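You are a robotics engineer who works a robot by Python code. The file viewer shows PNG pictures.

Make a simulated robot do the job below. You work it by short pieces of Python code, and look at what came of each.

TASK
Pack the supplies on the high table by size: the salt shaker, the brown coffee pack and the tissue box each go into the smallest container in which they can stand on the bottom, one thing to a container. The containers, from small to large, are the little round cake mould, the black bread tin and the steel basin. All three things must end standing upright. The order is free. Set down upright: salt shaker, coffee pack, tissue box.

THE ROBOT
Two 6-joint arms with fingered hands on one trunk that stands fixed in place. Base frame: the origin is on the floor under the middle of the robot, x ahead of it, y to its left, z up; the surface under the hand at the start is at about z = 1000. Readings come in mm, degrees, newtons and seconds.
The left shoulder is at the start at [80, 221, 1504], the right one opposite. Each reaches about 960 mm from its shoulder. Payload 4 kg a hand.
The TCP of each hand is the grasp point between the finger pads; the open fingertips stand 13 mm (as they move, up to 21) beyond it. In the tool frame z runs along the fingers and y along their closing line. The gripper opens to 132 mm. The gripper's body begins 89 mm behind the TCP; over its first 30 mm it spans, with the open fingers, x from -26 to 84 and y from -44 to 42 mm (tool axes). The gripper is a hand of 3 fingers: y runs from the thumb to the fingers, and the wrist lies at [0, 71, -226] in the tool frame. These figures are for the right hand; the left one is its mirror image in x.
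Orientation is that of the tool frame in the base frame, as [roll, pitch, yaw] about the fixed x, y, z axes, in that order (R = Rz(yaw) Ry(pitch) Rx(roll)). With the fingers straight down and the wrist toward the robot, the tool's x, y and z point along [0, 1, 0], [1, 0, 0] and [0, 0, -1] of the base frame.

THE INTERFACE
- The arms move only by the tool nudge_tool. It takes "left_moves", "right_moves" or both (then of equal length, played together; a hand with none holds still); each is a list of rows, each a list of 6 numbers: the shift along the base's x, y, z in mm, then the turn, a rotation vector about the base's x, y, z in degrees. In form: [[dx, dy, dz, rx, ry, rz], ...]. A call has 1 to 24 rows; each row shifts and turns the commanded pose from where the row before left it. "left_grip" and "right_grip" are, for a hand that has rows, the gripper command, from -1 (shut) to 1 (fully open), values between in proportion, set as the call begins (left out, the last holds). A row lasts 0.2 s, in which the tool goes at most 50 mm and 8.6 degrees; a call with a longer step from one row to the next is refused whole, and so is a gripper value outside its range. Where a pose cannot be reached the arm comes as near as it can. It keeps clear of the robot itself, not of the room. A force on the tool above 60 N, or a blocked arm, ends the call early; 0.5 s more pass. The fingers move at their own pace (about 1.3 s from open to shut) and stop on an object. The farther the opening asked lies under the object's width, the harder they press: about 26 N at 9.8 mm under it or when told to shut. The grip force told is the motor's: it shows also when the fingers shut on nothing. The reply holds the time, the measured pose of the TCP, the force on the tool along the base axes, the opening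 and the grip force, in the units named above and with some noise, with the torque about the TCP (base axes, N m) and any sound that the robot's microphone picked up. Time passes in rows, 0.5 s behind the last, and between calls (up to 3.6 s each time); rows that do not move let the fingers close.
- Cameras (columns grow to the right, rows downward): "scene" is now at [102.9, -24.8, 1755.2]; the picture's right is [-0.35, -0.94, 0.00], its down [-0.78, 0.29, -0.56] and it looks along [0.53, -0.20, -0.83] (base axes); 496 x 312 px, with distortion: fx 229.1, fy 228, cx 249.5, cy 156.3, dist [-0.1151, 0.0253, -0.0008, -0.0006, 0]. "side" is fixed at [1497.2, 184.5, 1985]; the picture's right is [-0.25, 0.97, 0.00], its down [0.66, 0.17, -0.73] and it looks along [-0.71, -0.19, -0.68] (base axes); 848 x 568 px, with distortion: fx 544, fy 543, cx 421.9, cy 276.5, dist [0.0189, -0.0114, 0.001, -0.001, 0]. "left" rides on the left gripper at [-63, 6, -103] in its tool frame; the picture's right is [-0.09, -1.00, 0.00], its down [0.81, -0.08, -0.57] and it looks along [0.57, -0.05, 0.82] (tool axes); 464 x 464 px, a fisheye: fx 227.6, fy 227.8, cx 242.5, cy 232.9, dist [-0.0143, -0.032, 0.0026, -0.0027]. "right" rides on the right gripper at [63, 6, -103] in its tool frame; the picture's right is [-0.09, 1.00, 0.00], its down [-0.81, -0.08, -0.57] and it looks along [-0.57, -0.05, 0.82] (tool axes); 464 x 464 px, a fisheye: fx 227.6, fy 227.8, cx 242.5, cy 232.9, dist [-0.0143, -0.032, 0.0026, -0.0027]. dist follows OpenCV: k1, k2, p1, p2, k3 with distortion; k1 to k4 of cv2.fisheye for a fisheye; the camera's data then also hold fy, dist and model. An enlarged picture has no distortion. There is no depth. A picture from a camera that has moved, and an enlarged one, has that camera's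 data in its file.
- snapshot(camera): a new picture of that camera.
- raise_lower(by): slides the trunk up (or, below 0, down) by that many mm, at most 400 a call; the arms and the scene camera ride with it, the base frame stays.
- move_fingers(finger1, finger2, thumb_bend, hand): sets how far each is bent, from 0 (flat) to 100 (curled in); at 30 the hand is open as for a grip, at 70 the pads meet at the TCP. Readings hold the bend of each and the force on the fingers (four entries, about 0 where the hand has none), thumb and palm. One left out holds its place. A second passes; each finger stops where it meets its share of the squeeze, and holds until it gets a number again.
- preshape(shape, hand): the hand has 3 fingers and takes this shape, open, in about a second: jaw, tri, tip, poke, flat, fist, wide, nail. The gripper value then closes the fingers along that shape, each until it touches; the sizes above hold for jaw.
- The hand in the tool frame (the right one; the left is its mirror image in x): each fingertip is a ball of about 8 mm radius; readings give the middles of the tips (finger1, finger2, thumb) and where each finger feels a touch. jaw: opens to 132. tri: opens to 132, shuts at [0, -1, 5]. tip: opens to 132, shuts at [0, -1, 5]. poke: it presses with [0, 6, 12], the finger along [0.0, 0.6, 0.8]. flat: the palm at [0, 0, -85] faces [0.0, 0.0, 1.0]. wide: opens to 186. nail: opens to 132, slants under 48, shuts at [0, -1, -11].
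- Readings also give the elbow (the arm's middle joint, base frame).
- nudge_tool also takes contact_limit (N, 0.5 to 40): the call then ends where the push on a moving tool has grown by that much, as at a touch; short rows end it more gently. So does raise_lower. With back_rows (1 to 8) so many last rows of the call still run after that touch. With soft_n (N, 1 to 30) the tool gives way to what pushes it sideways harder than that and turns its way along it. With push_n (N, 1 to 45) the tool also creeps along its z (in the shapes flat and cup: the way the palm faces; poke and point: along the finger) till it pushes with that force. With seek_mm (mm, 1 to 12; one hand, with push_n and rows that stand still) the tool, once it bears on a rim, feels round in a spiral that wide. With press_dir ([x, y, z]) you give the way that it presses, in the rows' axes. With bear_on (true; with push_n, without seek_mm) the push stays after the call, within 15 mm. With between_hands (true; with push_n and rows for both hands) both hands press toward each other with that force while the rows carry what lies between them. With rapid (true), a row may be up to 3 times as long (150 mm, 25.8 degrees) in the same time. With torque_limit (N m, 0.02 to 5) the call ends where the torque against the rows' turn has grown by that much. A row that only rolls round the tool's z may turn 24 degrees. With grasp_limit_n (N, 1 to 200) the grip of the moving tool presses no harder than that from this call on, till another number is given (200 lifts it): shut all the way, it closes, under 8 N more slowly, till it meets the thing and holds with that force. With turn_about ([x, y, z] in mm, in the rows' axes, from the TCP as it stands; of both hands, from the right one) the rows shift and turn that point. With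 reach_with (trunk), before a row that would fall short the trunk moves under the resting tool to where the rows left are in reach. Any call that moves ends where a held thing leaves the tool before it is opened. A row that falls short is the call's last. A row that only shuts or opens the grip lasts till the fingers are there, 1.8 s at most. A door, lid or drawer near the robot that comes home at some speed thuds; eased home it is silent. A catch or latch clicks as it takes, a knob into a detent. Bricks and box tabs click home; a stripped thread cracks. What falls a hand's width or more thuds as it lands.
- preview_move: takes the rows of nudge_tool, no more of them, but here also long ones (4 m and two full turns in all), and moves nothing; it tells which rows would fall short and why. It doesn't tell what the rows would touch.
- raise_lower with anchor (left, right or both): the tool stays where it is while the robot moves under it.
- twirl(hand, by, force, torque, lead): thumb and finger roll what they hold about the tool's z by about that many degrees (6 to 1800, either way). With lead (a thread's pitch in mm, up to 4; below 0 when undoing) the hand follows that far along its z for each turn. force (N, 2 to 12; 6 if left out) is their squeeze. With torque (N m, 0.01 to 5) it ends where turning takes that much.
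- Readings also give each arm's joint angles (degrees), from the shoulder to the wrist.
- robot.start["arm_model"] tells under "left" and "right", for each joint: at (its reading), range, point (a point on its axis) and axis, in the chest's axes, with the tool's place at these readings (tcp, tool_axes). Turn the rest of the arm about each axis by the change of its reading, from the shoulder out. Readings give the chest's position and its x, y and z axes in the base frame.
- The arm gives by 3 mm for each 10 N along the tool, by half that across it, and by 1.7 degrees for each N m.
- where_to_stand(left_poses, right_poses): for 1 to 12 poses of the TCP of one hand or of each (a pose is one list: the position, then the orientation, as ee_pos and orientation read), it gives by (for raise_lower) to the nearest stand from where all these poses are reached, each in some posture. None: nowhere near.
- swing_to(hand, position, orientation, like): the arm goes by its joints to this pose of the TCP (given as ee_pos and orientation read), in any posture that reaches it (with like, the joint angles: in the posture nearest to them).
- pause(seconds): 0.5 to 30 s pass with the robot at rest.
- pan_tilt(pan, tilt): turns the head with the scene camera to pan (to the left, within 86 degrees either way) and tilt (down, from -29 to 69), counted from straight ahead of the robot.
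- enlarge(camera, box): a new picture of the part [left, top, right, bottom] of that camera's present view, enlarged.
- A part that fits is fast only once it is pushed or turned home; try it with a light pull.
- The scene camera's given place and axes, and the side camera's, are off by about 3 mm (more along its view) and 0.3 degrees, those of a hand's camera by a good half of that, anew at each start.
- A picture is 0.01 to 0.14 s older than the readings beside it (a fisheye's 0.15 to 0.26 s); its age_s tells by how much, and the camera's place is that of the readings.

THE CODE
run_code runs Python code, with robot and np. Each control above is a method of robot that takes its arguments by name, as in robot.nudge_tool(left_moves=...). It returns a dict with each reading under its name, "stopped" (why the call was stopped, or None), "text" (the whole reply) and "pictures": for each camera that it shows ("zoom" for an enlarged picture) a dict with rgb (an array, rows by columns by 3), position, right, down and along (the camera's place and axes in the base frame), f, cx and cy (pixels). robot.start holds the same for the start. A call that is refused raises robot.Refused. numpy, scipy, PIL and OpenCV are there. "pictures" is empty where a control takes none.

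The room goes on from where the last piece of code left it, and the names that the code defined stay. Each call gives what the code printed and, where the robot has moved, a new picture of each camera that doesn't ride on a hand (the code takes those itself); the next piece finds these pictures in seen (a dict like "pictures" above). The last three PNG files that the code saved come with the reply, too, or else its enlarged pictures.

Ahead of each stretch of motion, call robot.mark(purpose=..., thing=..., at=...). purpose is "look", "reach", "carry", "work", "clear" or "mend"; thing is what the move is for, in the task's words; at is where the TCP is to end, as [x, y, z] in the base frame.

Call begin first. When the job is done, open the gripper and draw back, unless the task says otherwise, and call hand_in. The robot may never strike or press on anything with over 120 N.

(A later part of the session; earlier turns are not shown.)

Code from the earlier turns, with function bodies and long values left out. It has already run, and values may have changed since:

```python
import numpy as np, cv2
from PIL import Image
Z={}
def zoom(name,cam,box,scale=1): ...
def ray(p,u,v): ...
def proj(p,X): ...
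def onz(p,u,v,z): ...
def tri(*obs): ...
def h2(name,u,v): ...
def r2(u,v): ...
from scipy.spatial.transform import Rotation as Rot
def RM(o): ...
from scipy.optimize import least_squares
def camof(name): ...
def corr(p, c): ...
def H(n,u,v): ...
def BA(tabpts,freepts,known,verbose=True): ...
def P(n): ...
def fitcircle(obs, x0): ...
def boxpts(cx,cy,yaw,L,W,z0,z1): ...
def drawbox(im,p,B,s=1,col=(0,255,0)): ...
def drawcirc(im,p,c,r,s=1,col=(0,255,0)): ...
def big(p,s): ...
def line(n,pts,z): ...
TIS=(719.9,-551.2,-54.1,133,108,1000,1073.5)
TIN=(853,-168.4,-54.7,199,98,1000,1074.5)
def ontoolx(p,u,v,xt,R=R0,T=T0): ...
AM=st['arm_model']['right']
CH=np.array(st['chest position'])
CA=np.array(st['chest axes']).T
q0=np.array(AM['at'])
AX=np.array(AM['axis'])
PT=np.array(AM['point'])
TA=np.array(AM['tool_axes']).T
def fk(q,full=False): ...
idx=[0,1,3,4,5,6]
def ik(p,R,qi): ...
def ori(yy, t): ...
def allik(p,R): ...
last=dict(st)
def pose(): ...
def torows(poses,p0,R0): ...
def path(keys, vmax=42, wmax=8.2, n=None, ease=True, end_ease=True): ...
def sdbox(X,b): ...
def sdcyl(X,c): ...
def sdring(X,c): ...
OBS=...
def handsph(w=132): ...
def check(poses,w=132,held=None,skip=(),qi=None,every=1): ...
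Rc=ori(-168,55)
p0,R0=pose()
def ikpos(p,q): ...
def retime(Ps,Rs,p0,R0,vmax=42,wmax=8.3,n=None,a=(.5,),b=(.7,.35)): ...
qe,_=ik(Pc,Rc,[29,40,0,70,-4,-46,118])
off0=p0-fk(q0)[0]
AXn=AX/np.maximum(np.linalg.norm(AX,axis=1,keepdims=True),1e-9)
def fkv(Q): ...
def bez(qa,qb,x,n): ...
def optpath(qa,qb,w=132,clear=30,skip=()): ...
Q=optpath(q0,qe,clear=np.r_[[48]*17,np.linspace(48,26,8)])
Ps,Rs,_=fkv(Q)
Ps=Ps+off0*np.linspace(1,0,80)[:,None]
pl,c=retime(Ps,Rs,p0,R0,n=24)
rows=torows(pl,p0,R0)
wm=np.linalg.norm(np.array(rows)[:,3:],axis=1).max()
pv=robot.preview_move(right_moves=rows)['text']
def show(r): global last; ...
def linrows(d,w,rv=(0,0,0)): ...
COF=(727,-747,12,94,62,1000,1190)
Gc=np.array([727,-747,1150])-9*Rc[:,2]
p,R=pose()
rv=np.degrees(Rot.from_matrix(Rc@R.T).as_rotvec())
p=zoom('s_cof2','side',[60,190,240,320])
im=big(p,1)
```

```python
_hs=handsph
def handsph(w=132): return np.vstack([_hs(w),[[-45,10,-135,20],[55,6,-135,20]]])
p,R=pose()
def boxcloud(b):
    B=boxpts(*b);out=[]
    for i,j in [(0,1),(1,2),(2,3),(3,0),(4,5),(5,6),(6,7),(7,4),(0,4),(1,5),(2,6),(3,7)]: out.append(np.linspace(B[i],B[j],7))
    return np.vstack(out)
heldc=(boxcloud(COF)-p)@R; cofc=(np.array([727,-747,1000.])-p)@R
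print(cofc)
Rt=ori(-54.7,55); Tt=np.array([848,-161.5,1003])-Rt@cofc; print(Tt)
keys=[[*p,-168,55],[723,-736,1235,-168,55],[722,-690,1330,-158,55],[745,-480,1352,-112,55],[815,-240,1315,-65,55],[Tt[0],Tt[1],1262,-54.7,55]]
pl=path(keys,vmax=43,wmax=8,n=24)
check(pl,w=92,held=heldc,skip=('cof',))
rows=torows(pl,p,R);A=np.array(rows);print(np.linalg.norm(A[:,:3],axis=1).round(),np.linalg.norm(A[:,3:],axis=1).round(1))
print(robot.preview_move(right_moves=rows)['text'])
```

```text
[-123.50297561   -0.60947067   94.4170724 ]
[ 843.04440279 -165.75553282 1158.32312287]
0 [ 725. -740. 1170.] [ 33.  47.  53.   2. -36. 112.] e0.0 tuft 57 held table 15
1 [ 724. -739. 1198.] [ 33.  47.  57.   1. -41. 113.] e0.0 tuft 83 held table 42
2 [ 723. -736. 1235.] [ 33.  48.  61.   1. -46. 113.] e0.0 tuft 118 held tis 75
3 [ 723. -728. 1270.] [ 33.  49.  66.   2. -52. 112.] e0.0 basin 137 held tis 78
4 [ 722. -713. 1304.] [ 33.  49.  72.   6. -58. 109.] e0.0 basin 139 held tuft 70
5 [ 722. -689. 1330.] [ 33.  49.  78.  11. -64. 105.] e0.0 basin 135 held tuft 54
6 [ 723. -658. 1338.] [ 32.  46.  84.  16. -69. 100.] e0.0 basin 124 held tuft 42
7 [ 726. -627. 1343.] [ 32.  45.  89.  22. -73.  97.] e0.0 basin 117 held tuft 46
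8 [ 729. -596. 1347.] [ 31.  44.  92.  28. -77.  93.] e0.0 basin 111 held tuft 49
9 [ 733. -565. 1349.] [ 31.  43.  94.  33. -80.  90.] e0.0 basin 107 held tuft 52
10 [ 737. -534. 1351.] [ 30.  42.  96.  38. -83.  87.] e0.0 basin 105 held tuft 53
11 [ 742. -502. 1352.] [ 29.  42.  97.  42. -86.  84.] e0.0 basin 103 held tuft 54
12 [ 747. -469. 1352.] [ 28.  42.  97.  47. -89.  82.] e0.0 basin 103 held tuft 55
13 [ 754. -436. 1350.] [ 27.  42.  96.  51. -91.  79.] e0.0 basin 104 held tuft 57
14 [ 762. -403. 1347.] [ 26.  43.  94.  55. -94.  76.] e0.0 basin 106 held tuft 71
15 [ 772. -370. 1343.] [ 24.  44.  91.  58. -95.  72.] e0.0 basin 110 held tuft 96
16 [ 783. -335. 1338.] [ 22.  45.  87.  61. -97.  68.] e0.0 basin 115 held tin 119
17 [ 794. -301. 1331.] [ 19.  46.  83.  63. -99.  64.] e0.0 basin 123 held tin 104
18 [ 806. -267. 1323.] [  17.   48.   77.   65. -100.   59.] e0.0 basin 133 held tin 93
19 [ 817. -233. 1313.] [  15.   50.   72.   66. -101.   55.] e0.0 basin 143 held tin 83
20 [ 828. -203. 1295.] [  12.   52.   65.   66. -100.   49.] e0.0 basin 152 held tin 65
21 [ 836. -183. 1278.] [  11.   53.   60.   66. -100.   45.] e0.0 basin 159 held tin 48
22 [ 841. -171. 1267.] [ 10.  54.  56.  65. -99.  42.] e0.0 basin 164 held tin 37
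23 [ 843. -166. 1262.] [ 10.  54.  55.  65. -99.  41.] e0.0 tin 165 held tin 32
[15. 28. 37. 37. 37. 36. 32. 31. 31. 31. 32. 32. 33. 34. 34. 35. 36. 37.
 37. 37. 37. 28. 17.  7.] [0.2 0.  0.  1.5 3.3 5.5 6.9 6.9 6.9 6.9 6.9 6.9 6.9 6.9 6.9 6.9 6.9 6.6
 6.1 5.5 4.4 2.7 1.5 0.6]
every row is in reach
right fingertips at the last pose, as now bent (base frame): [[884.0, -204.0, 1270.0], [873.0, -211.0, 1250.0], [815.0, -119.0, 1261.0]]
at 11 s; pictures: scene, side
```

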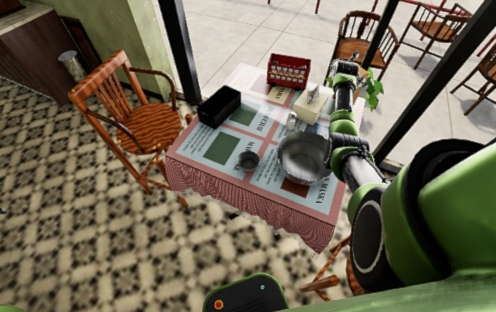

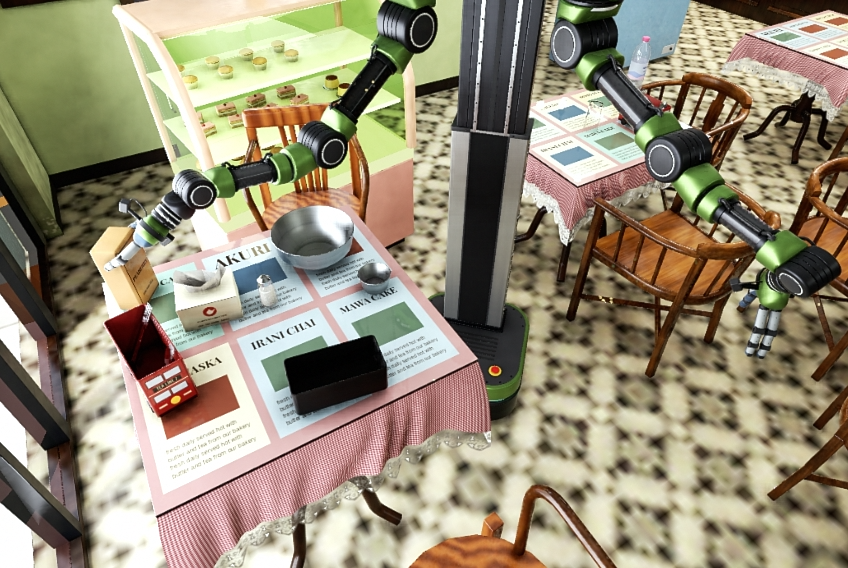

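```python
robot.mark(purpose='carry',thing='brown coffee pack',at=[float(v) for v in Tt])
show(robot.nudge_tool(right_moves=rows))
def drawheld(im,pc,B,s=1,col=(0,255,0)):
    p,R=pose();drawbox(im,pc,B@R.T+p,s,col)
Bc=(boxpts(*COF)-p)@R
Z['r3']=robot.snapshot(camera='right')['pictures']['right']
im=big(Z['r3'],2);drawheld(im,P('r3'),Bc,2);drawbox(im,P('r3'),boxpts(*TIN),2,(255,255,0));Image.fromarray(im).save('r3.png')
zoom('s3','side',[210,220,450,420]);im=big(Z['s3'],1);drawheld(im,P('s3'),Bc);drawbox(im,P('s3'),boxpts(*TIN),1,(255,255,0));Image.fromarray(im).save('s3.png')
zoom('h3','scene',[165,40,295,140]);im=big(Z['h3'],2);drawheld(im,P('h3'),Bc,2);drawbox(im,P('h3'),boxpts(*TIN),2,(255,255,0));Image.fromarray(im).save('h3.png')
```

```text
{'stopped': None, 'time_s': 16.6, 'right_ee_pos': [842.8, -163.1, 1265.4], 'right_orientation': [-179.6, -54.9, 34.9], 'right_force': [0.0, -0.5, -5.5], 'right_ft_torque': [-0.02, 0.04, 0.01], 'right_grip_width': 91.9, 'right_grasp_force': 26.2, 'right_finger forces': [13.1, 13.1, 0.0, 0.0, 26.0, 0.1], 'right_fingertips': [[11.7, 54.6, 4.9], [-11.8, 55.1, 5.3], [-0.3, -54.1, 4.0]], 'right_joint angles': [9.5, 53.3, 0.0, 57.6, 65.8, -99.3, 43.1], 'chest position': [6.7, 0.8, 1503.8]}
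right_touch: [[12.2, 50.5, 4.6], [-11.5, 49.8, 4.1], [-0.3, -48.1, 3.9]]
s3 {'f': 1554.5, 'cx': 685.3, 'cy': 161.6} (572, 848, 3)
h3 {'f': 675.6, 'cx': 308.6, 'cy': 359.9} (312, 496, 3)
at 17 s; pictures: scene, side, r3.png, s3.png, h3.png
```

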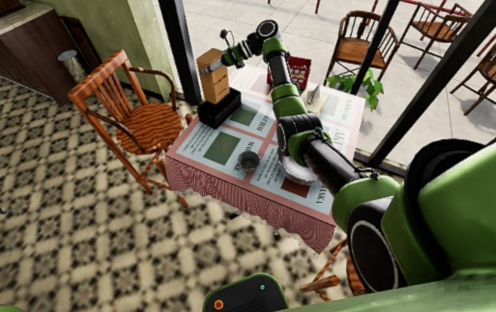

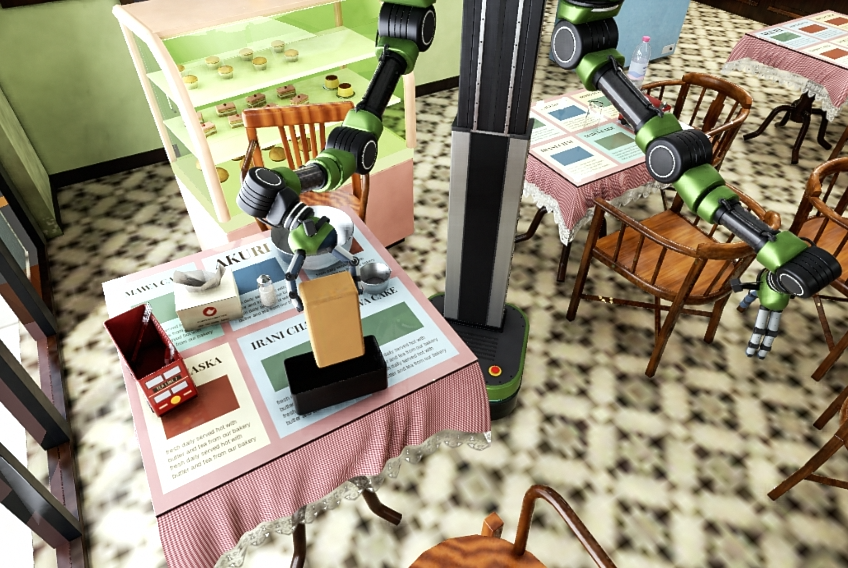

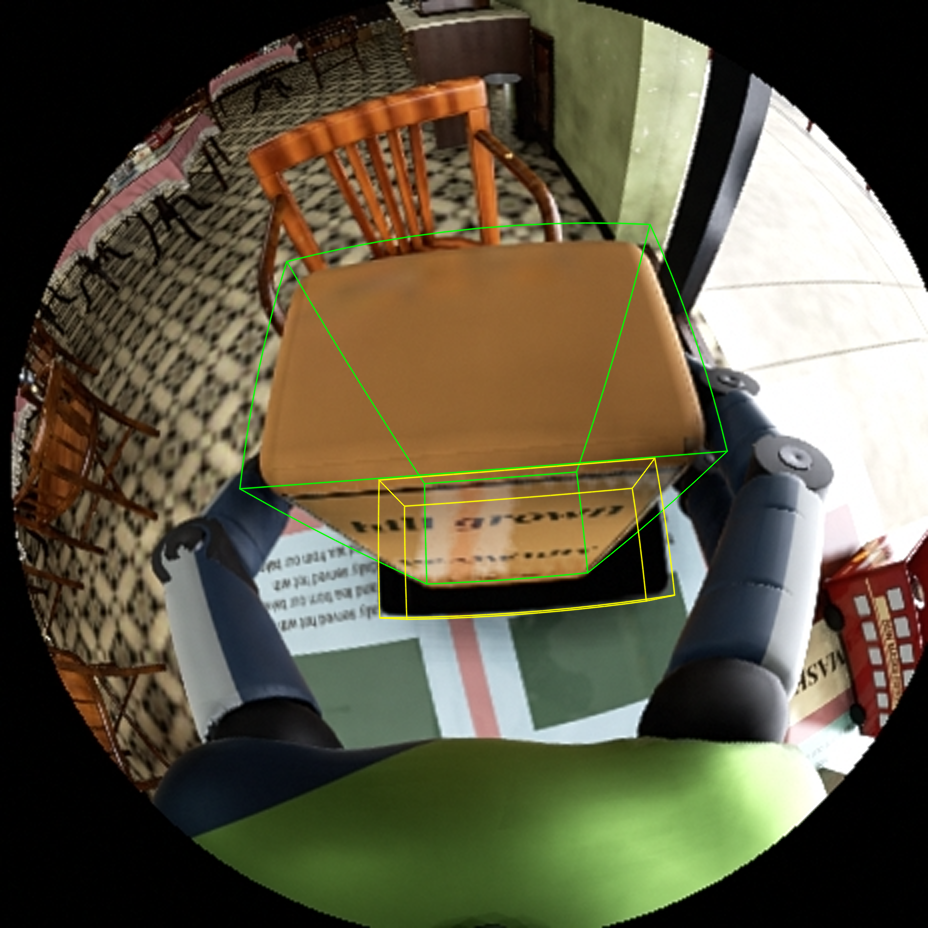

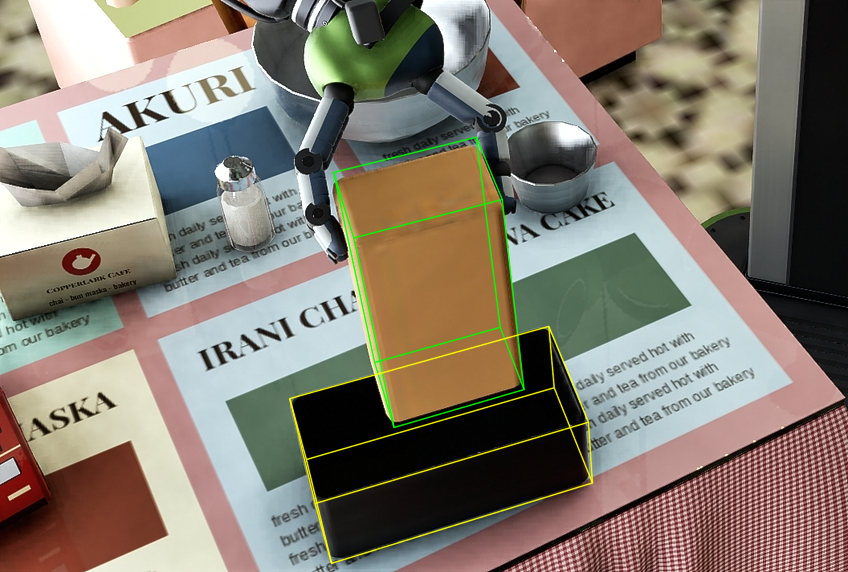

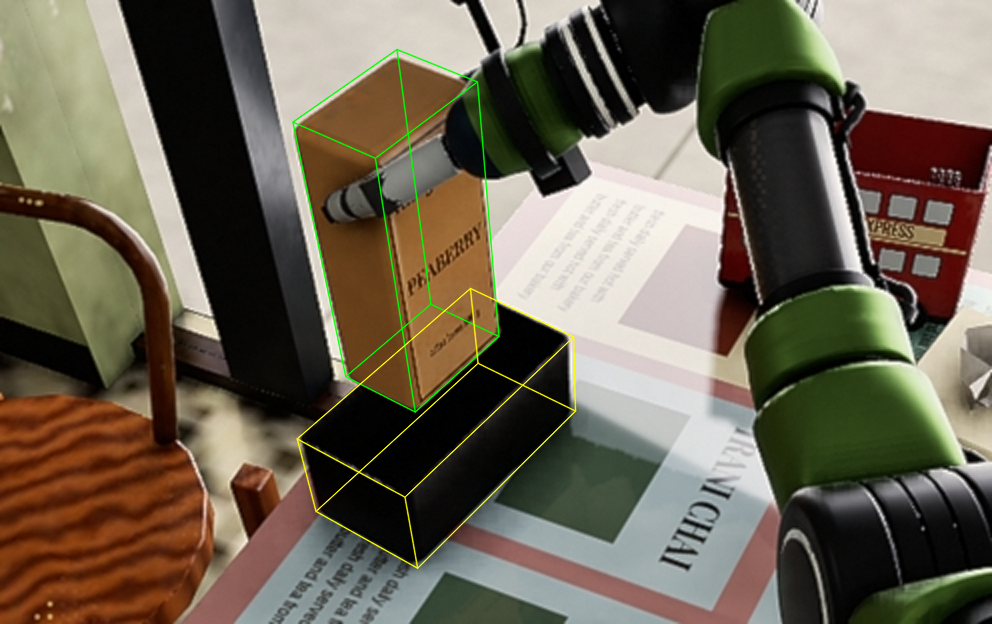

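```python
p,R=pose()
robot.mark(purpose='carry',thing='brown coffee pack',at=[float(v) for v in Tt])
show(robot.nudge_tool(right_moves=linrows([0,-1.5,1169-p[2]],[.6,1,1,1,.7,.4])))
if last['stopped'] is None and last['right_force'][2]<-3:
    show(robot.nudge_tool(right_moves=[[0,0,-3,0,0,0]]*6,contact_limit=4))
zoom('s4','side',[240,260,420,420]);im=big(Z['s4'],1);drawheld(im,P('s4'),Bc);drawbox(im,P('s4'),boxpts(*TIN),1,(255,255,0));Image.fromarray(im).save('s4.png')
```

```text
{'stopped': None, 'time_s': 18.3, 'right_ee_pos': [845.0, -167.1, 1166.5], 'right_orientation': [-179.6, -54.9, 35.0], 'right_force': [-0.1, -0.9, -5.2], 'right_ft_torque': [-0.04, 0.06, 0.02], 'right_grip_width': 91.8, 'right_grasp_force': 26.0, 'right_finger forces': [13.0, 13.0, 0.0, 0.0, 25.9, 0.0], 'right_fingertips': [[11.7, 54.6, 4.9], [-11.8, 55.1, 5.3], [-0.3, -54.1, 4.0]], 'right_joint angles': [9.8, 50.9, 0.0, 46.0, 64.3, -93.7, 30.1], 'chest position': [6.7, 0.7, 1503.8]}
right_touch: [[11.9, 50.1, 4.9], [-11.4, 50.0, 5.2], [-0.3, -48.3, 3.3]]
{'stopped': "stopped in row 5 (right hand): the force on the tool changed by as much as was asked; the commanded pose now lies on the row's line, as far along as the tool got", 'time_s': 19.8, 'right_ee_pos': [843.7, -167.3, 1161.4], 'right_orientation': [180.0, -54.9, 35.3], 'right_force': [-1.1, 0.1, -1.8], 'right_ft_torque': [-0.07, -0.04, -0.03], 'right_grip_width': 91.6, 'right_grasp_force': 26.0, 'right_finger forces': [13.2, 13.1, 0.0, 0.0, 26.6, 0.1], 'right_fingertips': [[11.7, 54.6, 4.9], [-11.8, 55.1, 5.3], [-0.3, -54.1, 4.0]], 'right_joint angles': [9.8, 50.6, 0.0, 45.4, 64.2, -93.3, 29.2], 'chest position': [6.6, 0.8, 1503.8]}
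right_touch: [[12.1, 50.2, 5.4], [-11.6, 49.9, 4.9], [0.0, -49.4, 4.2]]
s4 {'f': 1943.3, 'cx': 751.2, 'cy': 59.1} (572, 848, 3)
at 20 s; pictures: scene, side, s4.png
```

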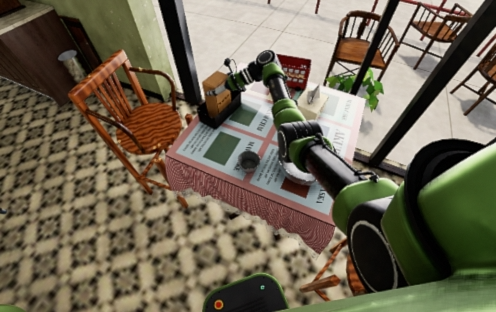

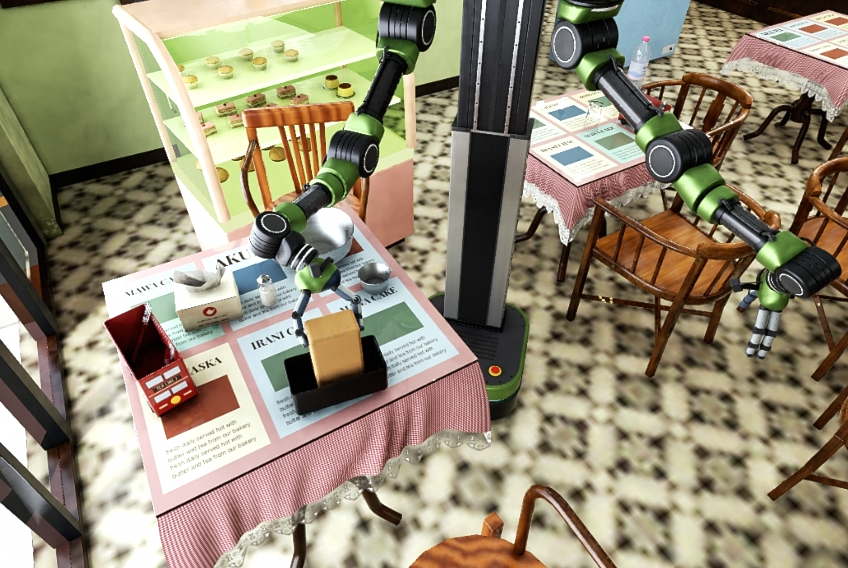

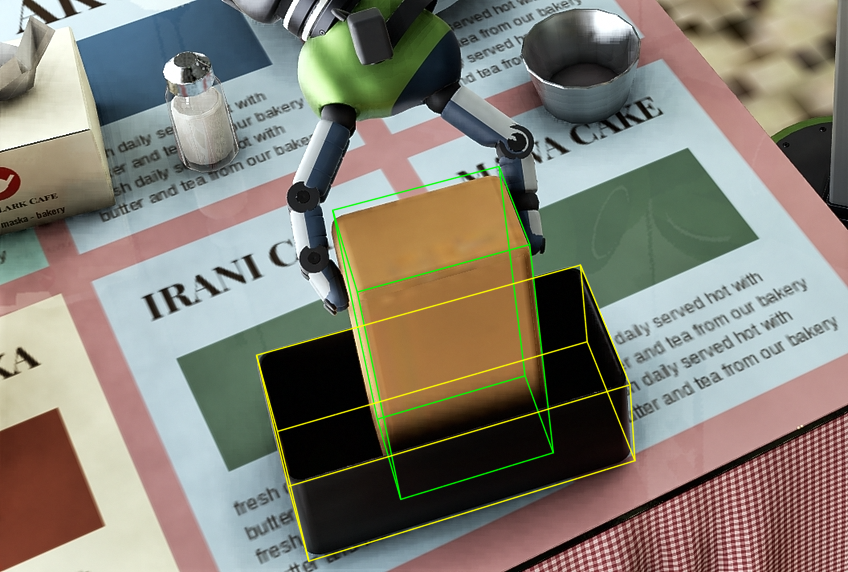

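```python
p,R=pose()
cc=p+R@cofc;print(cc)
COF2=(cc[0],cc[1],-54.7,94,62,1004,1194);OBS['cof']=(sdbox,COF2)
Rs_=ori(-125,8); Gs=np.array([662.3,-424.1,1052])-5*Rs_[:,2]; Ps_=Gs+[0,0,75]-0*Rs_[:,2]
print(Gs)
k1=p-70*R[:,2]
keys=[[*p,-54.7,55],[*k1,-56,54],[720,-310,1205,-88,34],[*Ps_,-125,8]]
pl=path(keys,vmax=36,wmax=7.5)
q=check(pl)
check([(Gs+[0,0,z],Rs_) for z in (50,25,0)],w=72,qi=q)
rows=torows(pl,p,R)
print(robot.preview_move(right_moves=rows)['text'])
```

```text
[ 848.43434251 -163.20112424 1006.06576289]
[ 661.72998035 -423.70086794 1056.95134034]
0 [ 835. -173. 1171.] [ 10.  50.  48.  64. -95.  31.] e0.0 cof 6 
1 [ 818. -184. 1188.] [ 11.  47.  57.  65. -98.  36.] e0.0 cof 14 
2 [ 793. -204. 1202.] [  13.   43.   67.   65. -102.   42.] e0.0 cof 31 
3 [ 771. -230. 1203.] [  15.   39.   76.   64. -103.   49.] e0.0 cof 50 
4 [ 756. -251. 1204.] [  16.   37.   82.   61. -103.   57.] e0.0 cof 65 
5 [ 744. -269. 1205.] [  17.   36.   86.   57. -103.   65.] e0.0 cof 78 
6 [ 734. -287. 1205.] [  17.   35.   89.   54. -103.   72.] e0.0 basin 83 
7 [ 723. -305. 1205.] [  18.   35.   91.   51. -103.   79.] e0.0 basin 82 
8 [ 712. -325. 1204.] [  18.   35.   93.   48. -104.   85.] e0.0 basin 82 
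9 [ 700. -344. 1197.] [  19.   35.   93.   46. -104.   91.] e0.0 tuft 81 
10 [ 690. -363. 1187.] [  20.   35.   92.   44. -104.   96.] e0.0 tuft 62 
11 [ 681. -381. 1173.] [  22.   35.   90.   42. -104.  101.] e0.0 tuft 50 
12 [ 672. -399. 1157.] [  23.   36.   88.   40. -103.  105.] e0.0 tuft 41 
13 [ 666. -413. 1144.] [  24.   36.   85.   39. -101.  108.] e0.0 tuft 37 
14 [ 663. -420. 1136.] [  25.   36.   83.   39. -101.  110.] e0.0 tuft 37 
15 [ 662. -424. 1132.] [  25.   36.   83.   39. -100.  110.] e0.0 tuft 37 
0 [ 662. -424. 1107.] [ 25.  35.  81.  38. -98. 108.] e0.0 salt 18 
1 [ 662. -424. 1082.] [ 25.  34.  78.  38. -95. 106.] e0.0 salt 16 
2 [ 662. -424. 1057.] [ 25.  33.  76.  38. -92. 104.] e0.0 salt 16 
every row is in reach
right fingertips at the last pose, as now bent (base frame): [[640.0, -475.0, 1128.0], [621.0, -461.0, 1124.0], [693.0, -379.0, 1127.0]]
at 20 s; pictures: scene, side
```

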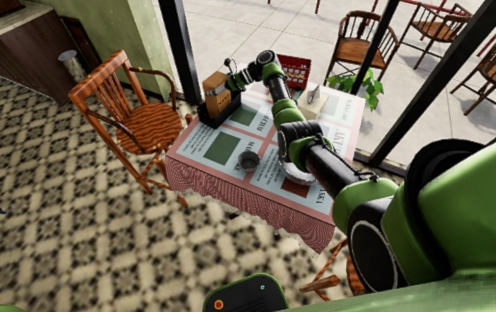

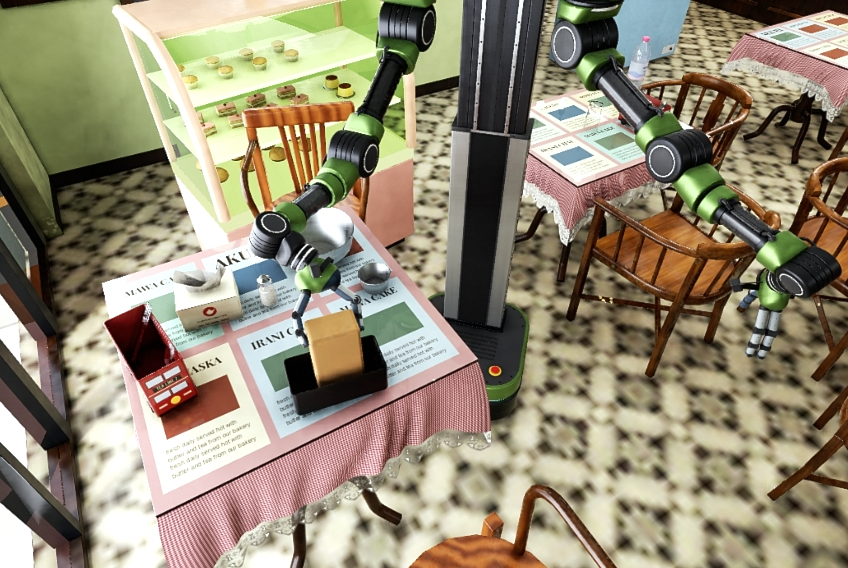

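```python
robot.mark(purpose='clear',thing='brown coffee pack',at=[float(v) for v in k1])
show(robot.nudge_tool(right_moves=[[0]*6],right_grip=1))
if last['right_grip_width']>125:
    robot.mark(purpose='reach',thing='salt shaker',at=[float(v) for v in Gs])
    show(robot.nudge_tool(right_moves=rows))
Z['r5']=robot.snapshot(camera='right')['pictures']['right']
im=big(Z['r5'],2);drawbox(im,P('r5'),boxpts(*TIS),2,(255,255,0))
for z,r in ((1000,19.5),(1058,19.5),(1080,17),(1090,8)): drawcirc(im,P('r5'),(662.3,-424.1,z),r,2)
Image.fromarray(im).save('r5.png')
zoom('s5','side',[190,200,430,420]);im=big(Z['s5'],1);drawbox(im,P('s5'),boxpts(*COF2));drawbox(im,P('s5'),boxpts(*TIN),1,(255,255,0));Image.fromarray(im).save('s5.png')
```

```text
{'stopped': None, 'time_s': 21.1, 'right_ee_pos': [843.9, -167.9, 1160.6], 'right_orientation': [-179.7, -54.9, 35.1], 'right_force': [-0.2, 0.0, -0.3], 'right_ft_torque': [0.03, -0.01, -0.01], 'right_grip_width': 132.0, 'right_grasp_force': 0.0, 'right_finger forces': [0.0, 0.0, 0.0, 0.0, 0.1, 0.1], 'right_fingertips': [[12.3, 74.1, 6.9], [-12.5, 74.4, 5.9], [-0.4, -75.5, 4.3]], 'right_joint angles': [9.8, 50.7, 0.0, 45.2, 64.3, -93.3, 29.2], 'chest position': [4.4, 1.2, 1503.1]}
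{'stopped': None, 'time_s': 25.5, 'right_ee_pos': [662.8, -423.5, 1132.5], 'right_orientation': [-179.8, -8.0, -35.3], 'right_force': [0.3, 0.3, 0.4], 'right_ft_torque': [0.0, -0.02, -0.04], 'right_grip_width': 132.0, 'right_grasp_force': 0.0, 'right_finger forces': [0.0, 0.0, 0.1, 0.1, 0.0, 0.0], 'right_fingertips': [[12.3, 74.1, 6.9], [-12.5, 74.4, 5.9], [-0.4, -75.5, 4.3]], 'right_joint angles': [25.5, 35.6, 0.0, 83.9, 39.1, -100.6, 110.9], 'chest position': [6.0, 0.7, 1504.0]}
s5 {'f': 1413.2, 'cx': 713.2, 'cy': 199.0} (572, 848, 3)
at 26 s; pictures: scene, side, r5.png, s5.png
```

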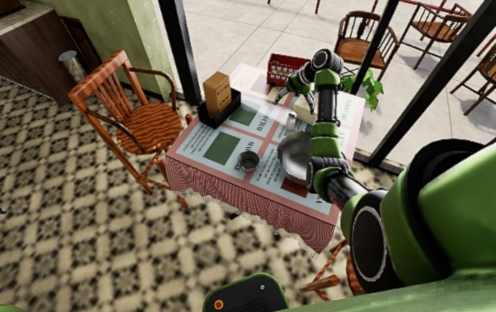

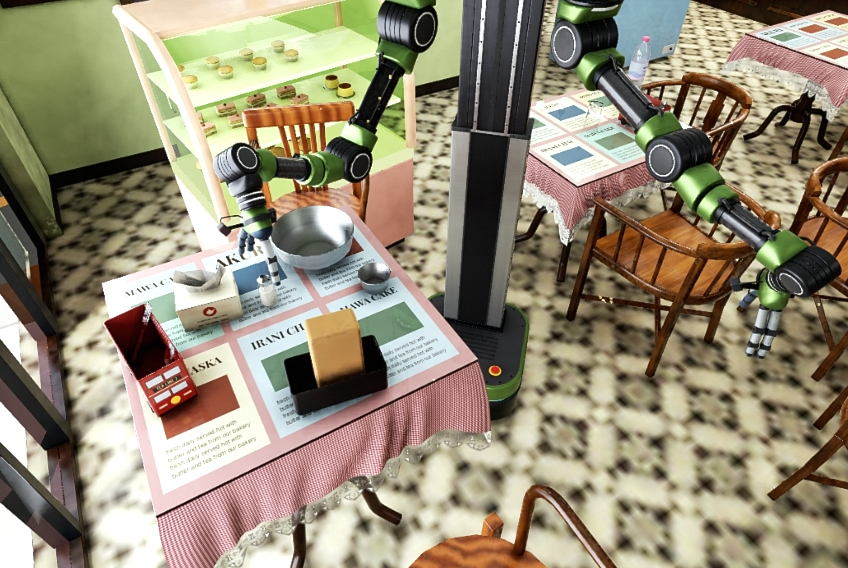

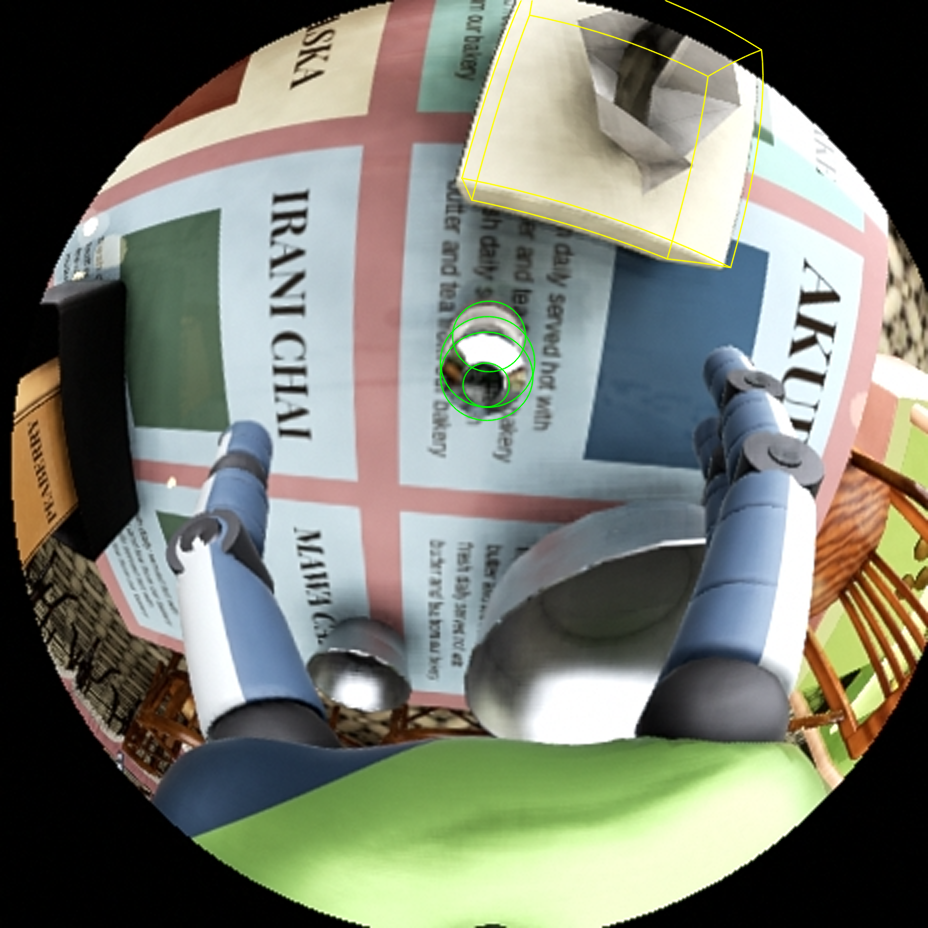

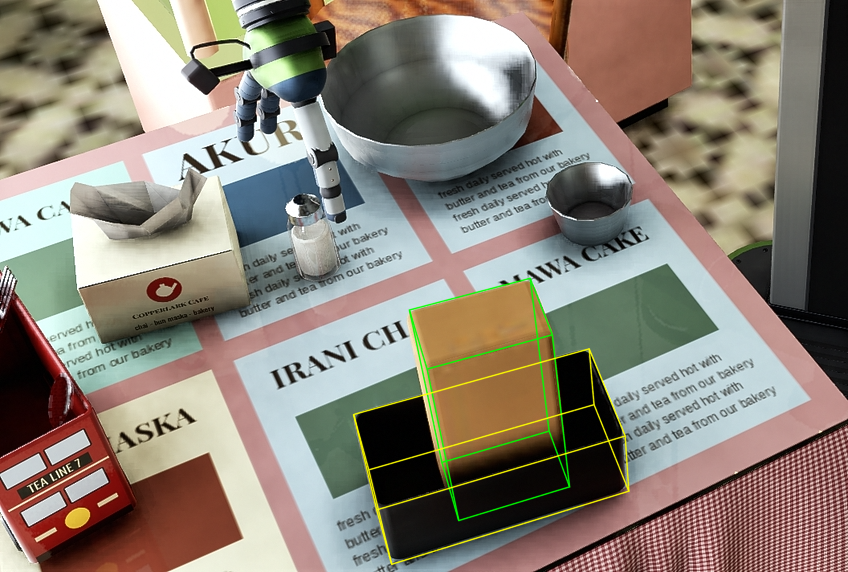

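```python
p,R=pose()
robot.mark(purpose='reach',thing='salt shaker',at=[float(v) for v in Gs])
show(robot.nudge_tool(right_moves=linrows(Gs-p,[.6,1,1,.8,.4]),right_grip=0.0))
if last['stopped'] is None and np.linalg.norm(last['right_force'])<3:
    show(robot.nudge_tool(right_moves=[[0]*6],right_grip=-1,grasp_limit_n=14))
Z['r6']=robot.snapshot(camera='right')['pictures']['right']
im=big(Z['r6'],2);drawbox(im,P('r6'),boxpts(*TIS),2,(255,255,0))
for z,r in ((1000,19.5),(1058,19.5),(1080,17),(1090,8)): drawcirc(im,P('r6'),(662.3,-424.1,z),r,2)
Image.fromarray(im).save('r6.png')
zoom('s6','side',[205,235,325,325]);im=big(Z['s6'],1)
for z,r in ((1000,19.5),(1090,8)): drawcirc(im,P('s6'),(662.3,-424.1,z),r,1)
Image.fromarray(im).save('s6.png')
```

```text
{'stopped': None, 'time_s': 27.1, 'right_ee_pos': [661.2, -422.7, 1055.2], 'right_orientation': [-179.8, -8.0, -35.3], 'right_force': [-0.2, 0.0, -0.7], 'right_ft_torque': [0.02, -0.02, 0.0], 'right_grip_width': 59.9, 'right_grasp_force': 0.1, 'right_finger forces': [0.1, 0.1, 0.0, 0.0, 0.0, 0.0], 'right_fingertips': [[12.7, 38.5, 5.1], [-12.4, 38.8, 5.7], [-0.8, -38.5, 4.3]], 'right_joint angles': [25.6, 31.7, 0.0, 77.5, 38.4, -92.5, 104.2], 'chest position': [5.9, 0.7, 1504.0]}
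{'stopped': None, 'time_s': 28.9, 'right_ee_pos': [661.1, -422.5, 1055.7], 'right_orientation': [-179.8, -8.0, -35.3], 'right_force': [0.8, -0.3, 0.9], 'right_ft_torque': [-0.01, -0.01, 0.02], 'right_grip_width': 33.5, 'right_grasp_force': 6.5, 'right_finger forces': [1.3, 1.5, 0.1, 0.0, 2.8, 0.0], 'right_fingertips': [[12.1, 23.5, 5.4], [-12.4, 21.9, 4.7], [-0.8, -25.8, 3.9]], 'right_joint angles': [25.6, 31.6, 0.0, 77.5, 38.4, -92.5, 104.3], 'chest position': [5.8, 0.7, 1504.0]}
right_touch: [[8.2, 18.3, 4.6], [-8.8, 16.7, 5.0], [0.7, -18.7, 2.8]]
s6 {'f': 3453.1, 'cx': 1416.7, 'cy': 263.9} (572, 848, 3)
at 29 s; pictures: scene, side, r6.png, s6.png
```

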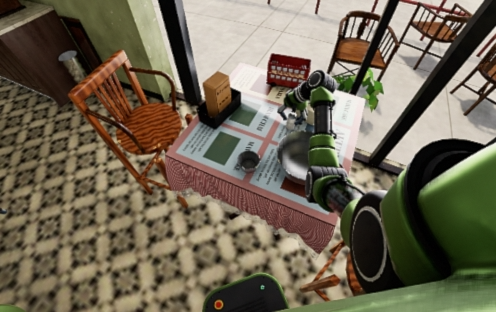

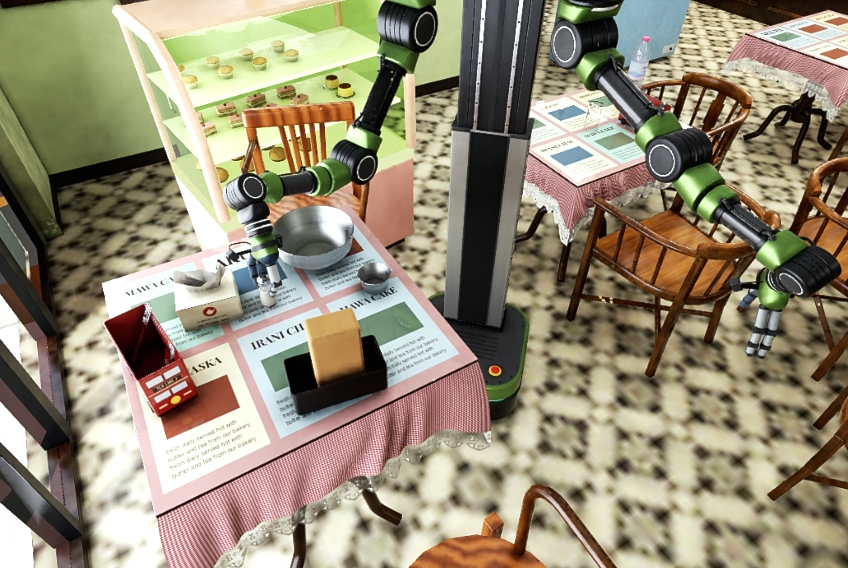

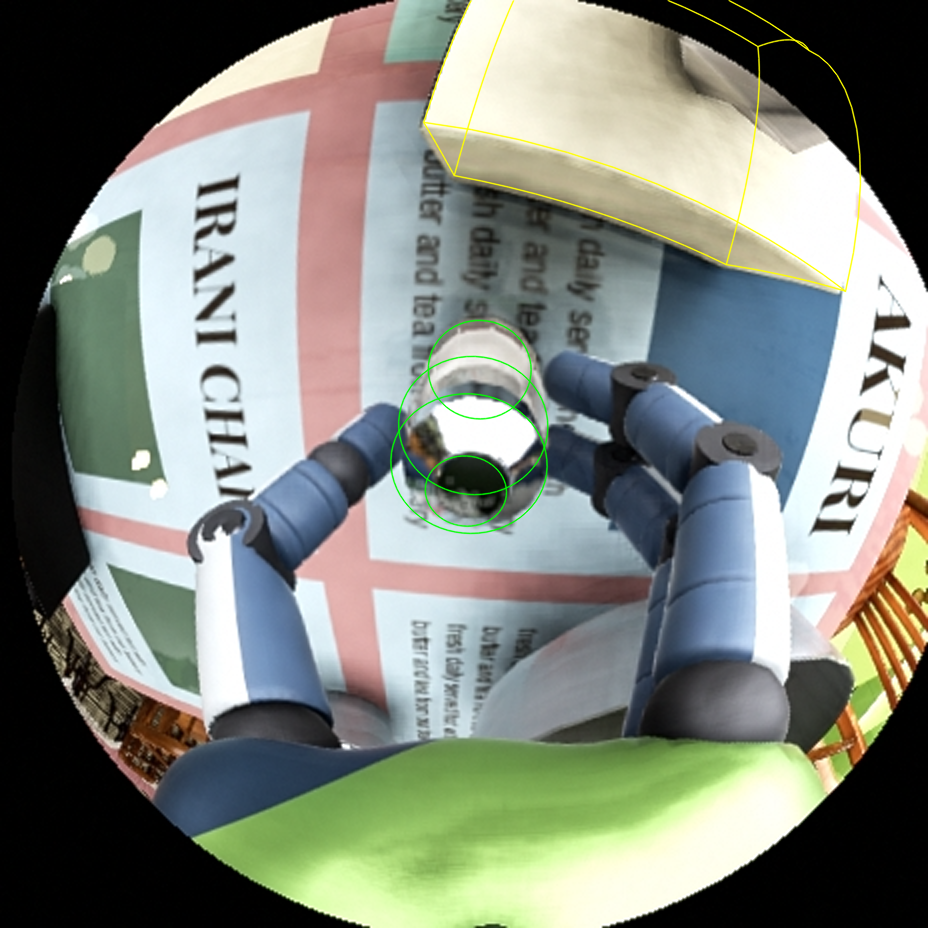

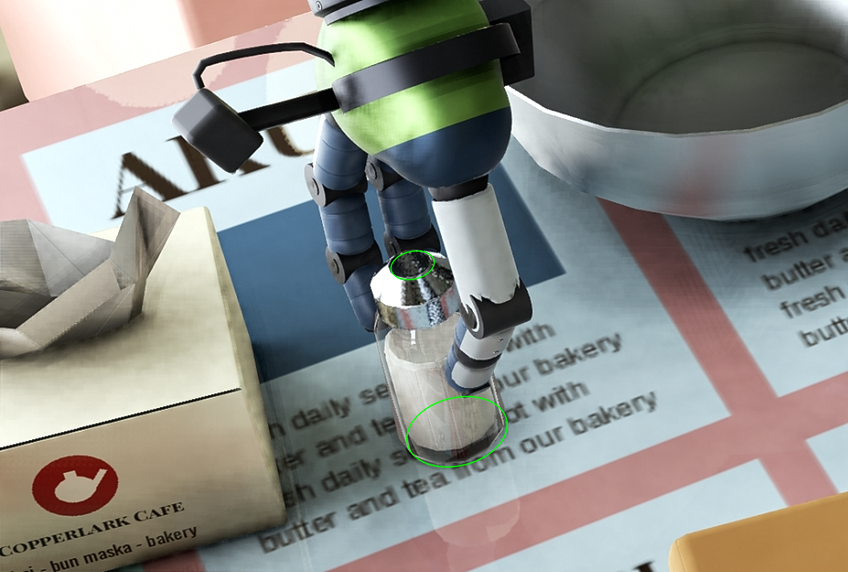

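```python
r=robot.snapshot(camera='right');print(r['text'][:1500])
p,R=pose()
def cylcloud(c,r,z0,z1):
    t=np.linspace(0,2*np.pi,12,endpoint=False);return np.vstack([np.c_[c[0]+r*np.cos(t),c[1]+r*np.sin(t),np.full(12,z)] for z in np.linspace(z0,z1,4)])
helds=(cylcloud((662.3,-424.1),19.5,1000,1090)-p)@R; salc=(np.array([662.3,-424.1,1000])-p)@R
Rm=ori(-135,8);Tm=np.array([537,-188.5,1003.4])-Rm@salc;print(Tm)
keys=[[*p,-125,8],[p[0],p[1]+3,1105,-125,8],[645,-360,1150,-128,8],[575,-235,1150,-133,8],[Tm[0],Tm[1],1122,-135,8]]
pl=path(keys,vmax=30,wmax=7)
q=check(pl,w=34,held=helds,skip=('salt',))
check([(Tm,Rm)],w=50,qi=q,skip=('salt',))
rows=torows(pl,p,R)
print(robot.preview_move(right_moves=rows)['text'])
```

```text
taken
[ 536.22377813 -186.5841351  1059.09754879]
0 [ 661. -422. 1068.] [ 25.  33.  77.  38. -93. 105.] e0.0 tuft 31 held table 12
1 [ 661. -421. 1090.] [ 25.  34.  80.  38. -96. 107.] e0.0 tis 46 held table 34
2 [ 660. -414. 1118.] [ 24.  35.  83.  38. -99. 110.] e0.0 tuft 58 held tis 59
3 [ 655. -392. 1138.] [  23.   34.   88.   38. -101.  115.] e0.0 basin 64 held basin 65
4 [ 647. -366. 1149.] [  20.   32.   93.   36. -101.  120.] e0.0 basin 64 held basin 58
5 [ 636. -339. 1150.] [  18.   29.   98.   35. -101.  124.] e0.0 basin 59 held basin 52
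6 [ 623. -312. 1150.] [  15.   27.  103.   33. -101.  127.] e0.0 basin 56 held basin 47
7 [ 608. -287. 1150.] [  12.   24.  107.   32. -101.  131.] e0.0 basin 55 held basin 46
8 [ 593. -261. 1150.] [   9.   21.  112.   30. -101.  134.] e0.0 basin 58 held basin 49
9 [ 576. -237. 1150.] [   6.   19.  116.   28. -101.  137.] e0.0 basin 64 held mould 49
10 [ 559. -214. 1143.] [   3.   16.  119.   25. -100.  140.] e0.0 basin 66 held mould 42
11 [ 547. -199. 1132.] [  1.  13. 121.  23. -99. 141.] e0.0 basin 66 held mould 32
12 [ 540. -190. 1125.] [ -0.  11. 121.  22. -97. 142.] e0.0 mould 64 held mould 28
13 [ 536. -187. 1122.] [ -1.  11. 122.  22. -97. 143.] e0.0 mould 60 held mould 29
0 [ 536. -187. 1059.] [ -1.   6. 116.  22. -87. 139.] e0.0 mould -2 
every row is in reach
right fingertips at the last pose, as now bent (base frame): [[527.0, -213.0, 1119.0], [512.0, -195.0, 1115.0], [555.0, -168.0, 1118.0]]
at 29 s; pictures: scene, side
```

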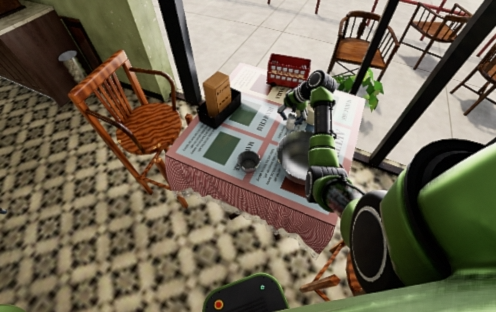

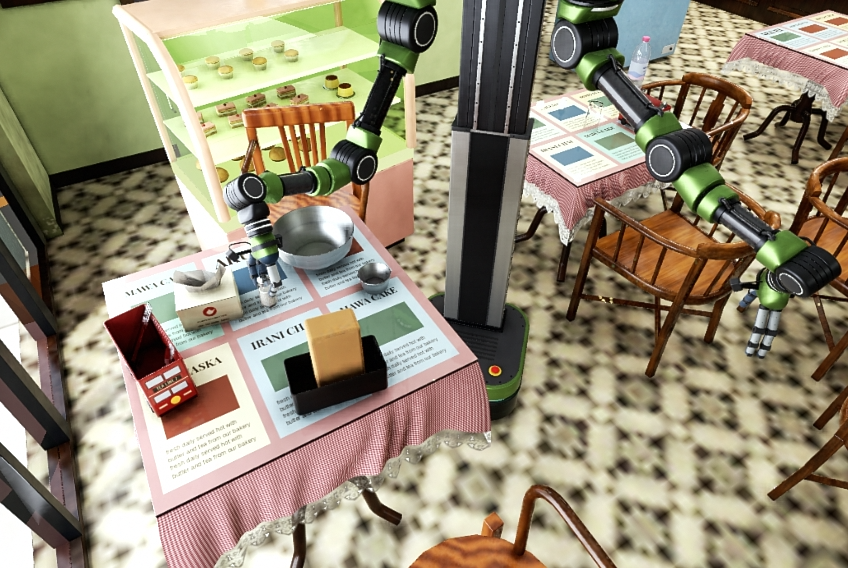

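```python
robot.mark(purpose='carry',thing='salt shaker',at=[float(v) for v in Tm])
psal,Rsal=p,R
show(robot.nudge_tool(right_moves=[[0]*6]+rows))
def drawsalt(im,pc,s):
    p,R=pose();t=np.linspace(0,2*np.pi,40)
    for z,r in ((1000,19.5),(1058,19.5),(1090,8)):
        X=np.c_[662.3+r*np.cos(t),-424.1+r*np.sin(t),np.full(40,z)];X=((X-psal)@Rsal)@R.T+p
        uv=(proj(pc,X)+.5)*s-.5;cv2.polylines(im,[np.round(uv*16).astype(np.int32)],False,(0,255,0),1,cv2.LINE_AA,4)
    drawcirc(im,pc,(537.1,-188.6,1044.8),42.7,s,(255,255,0));drawcirc(im,pc,(536.9,-188.4,1003.4),28.7,s,(255,255,0))
Z['r7']=robot.snapshot(camera='right')['pictures']['right']
im=big(Z['r7'],2);drawsalt(im,P('r7'),2);Image.fromarray(im).save('r7.png')
zoom('s7','side',[310,205,440,305]);im=big(Z['s7'],1);drawsalt(im,P('s7'),1);Image.fromarray(im).save('s7.png')
```

```text
{'stopped': None, 'time_s': 33.2, 'right_ee_pos': [535.3, -187.2, 1120.5], 'right_orientation': [179.7, -8.1, -44.9], 'right_force': [0.9, -0.2, -1.5], 'right_ft_torque': [0.02, -0.01, 0.01], 'right_grip_width': 32.5, 'right_grasp_force': 14.1, 'right_finger forces': [6.4, 5.6, 0.0, 0.0, 11.7, 0.0], 'right_fingertips': [[12.1, 23.5, 5.4], [-11.7, 20.8, 4.9], [-0.1, -24.5, 3.2]], 'right_joint angles': [-0.7, 10.1, 0.0, 122.8, 22.0, -97.1, 142.6], 'chest position': [4.5, 1.3, 1504.1]}
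right_touch: [[9.5, 18.8, 5.0], [-9.7, 16.2, 6.4], [0.7, -19.6, 4.5]]
s7 {'f': 3105.2, 'cx': 691.1, 'cy': 408.7} (572, 848, 3)
at 33 s; pictures: scene, side, r7.png, s7.png
```

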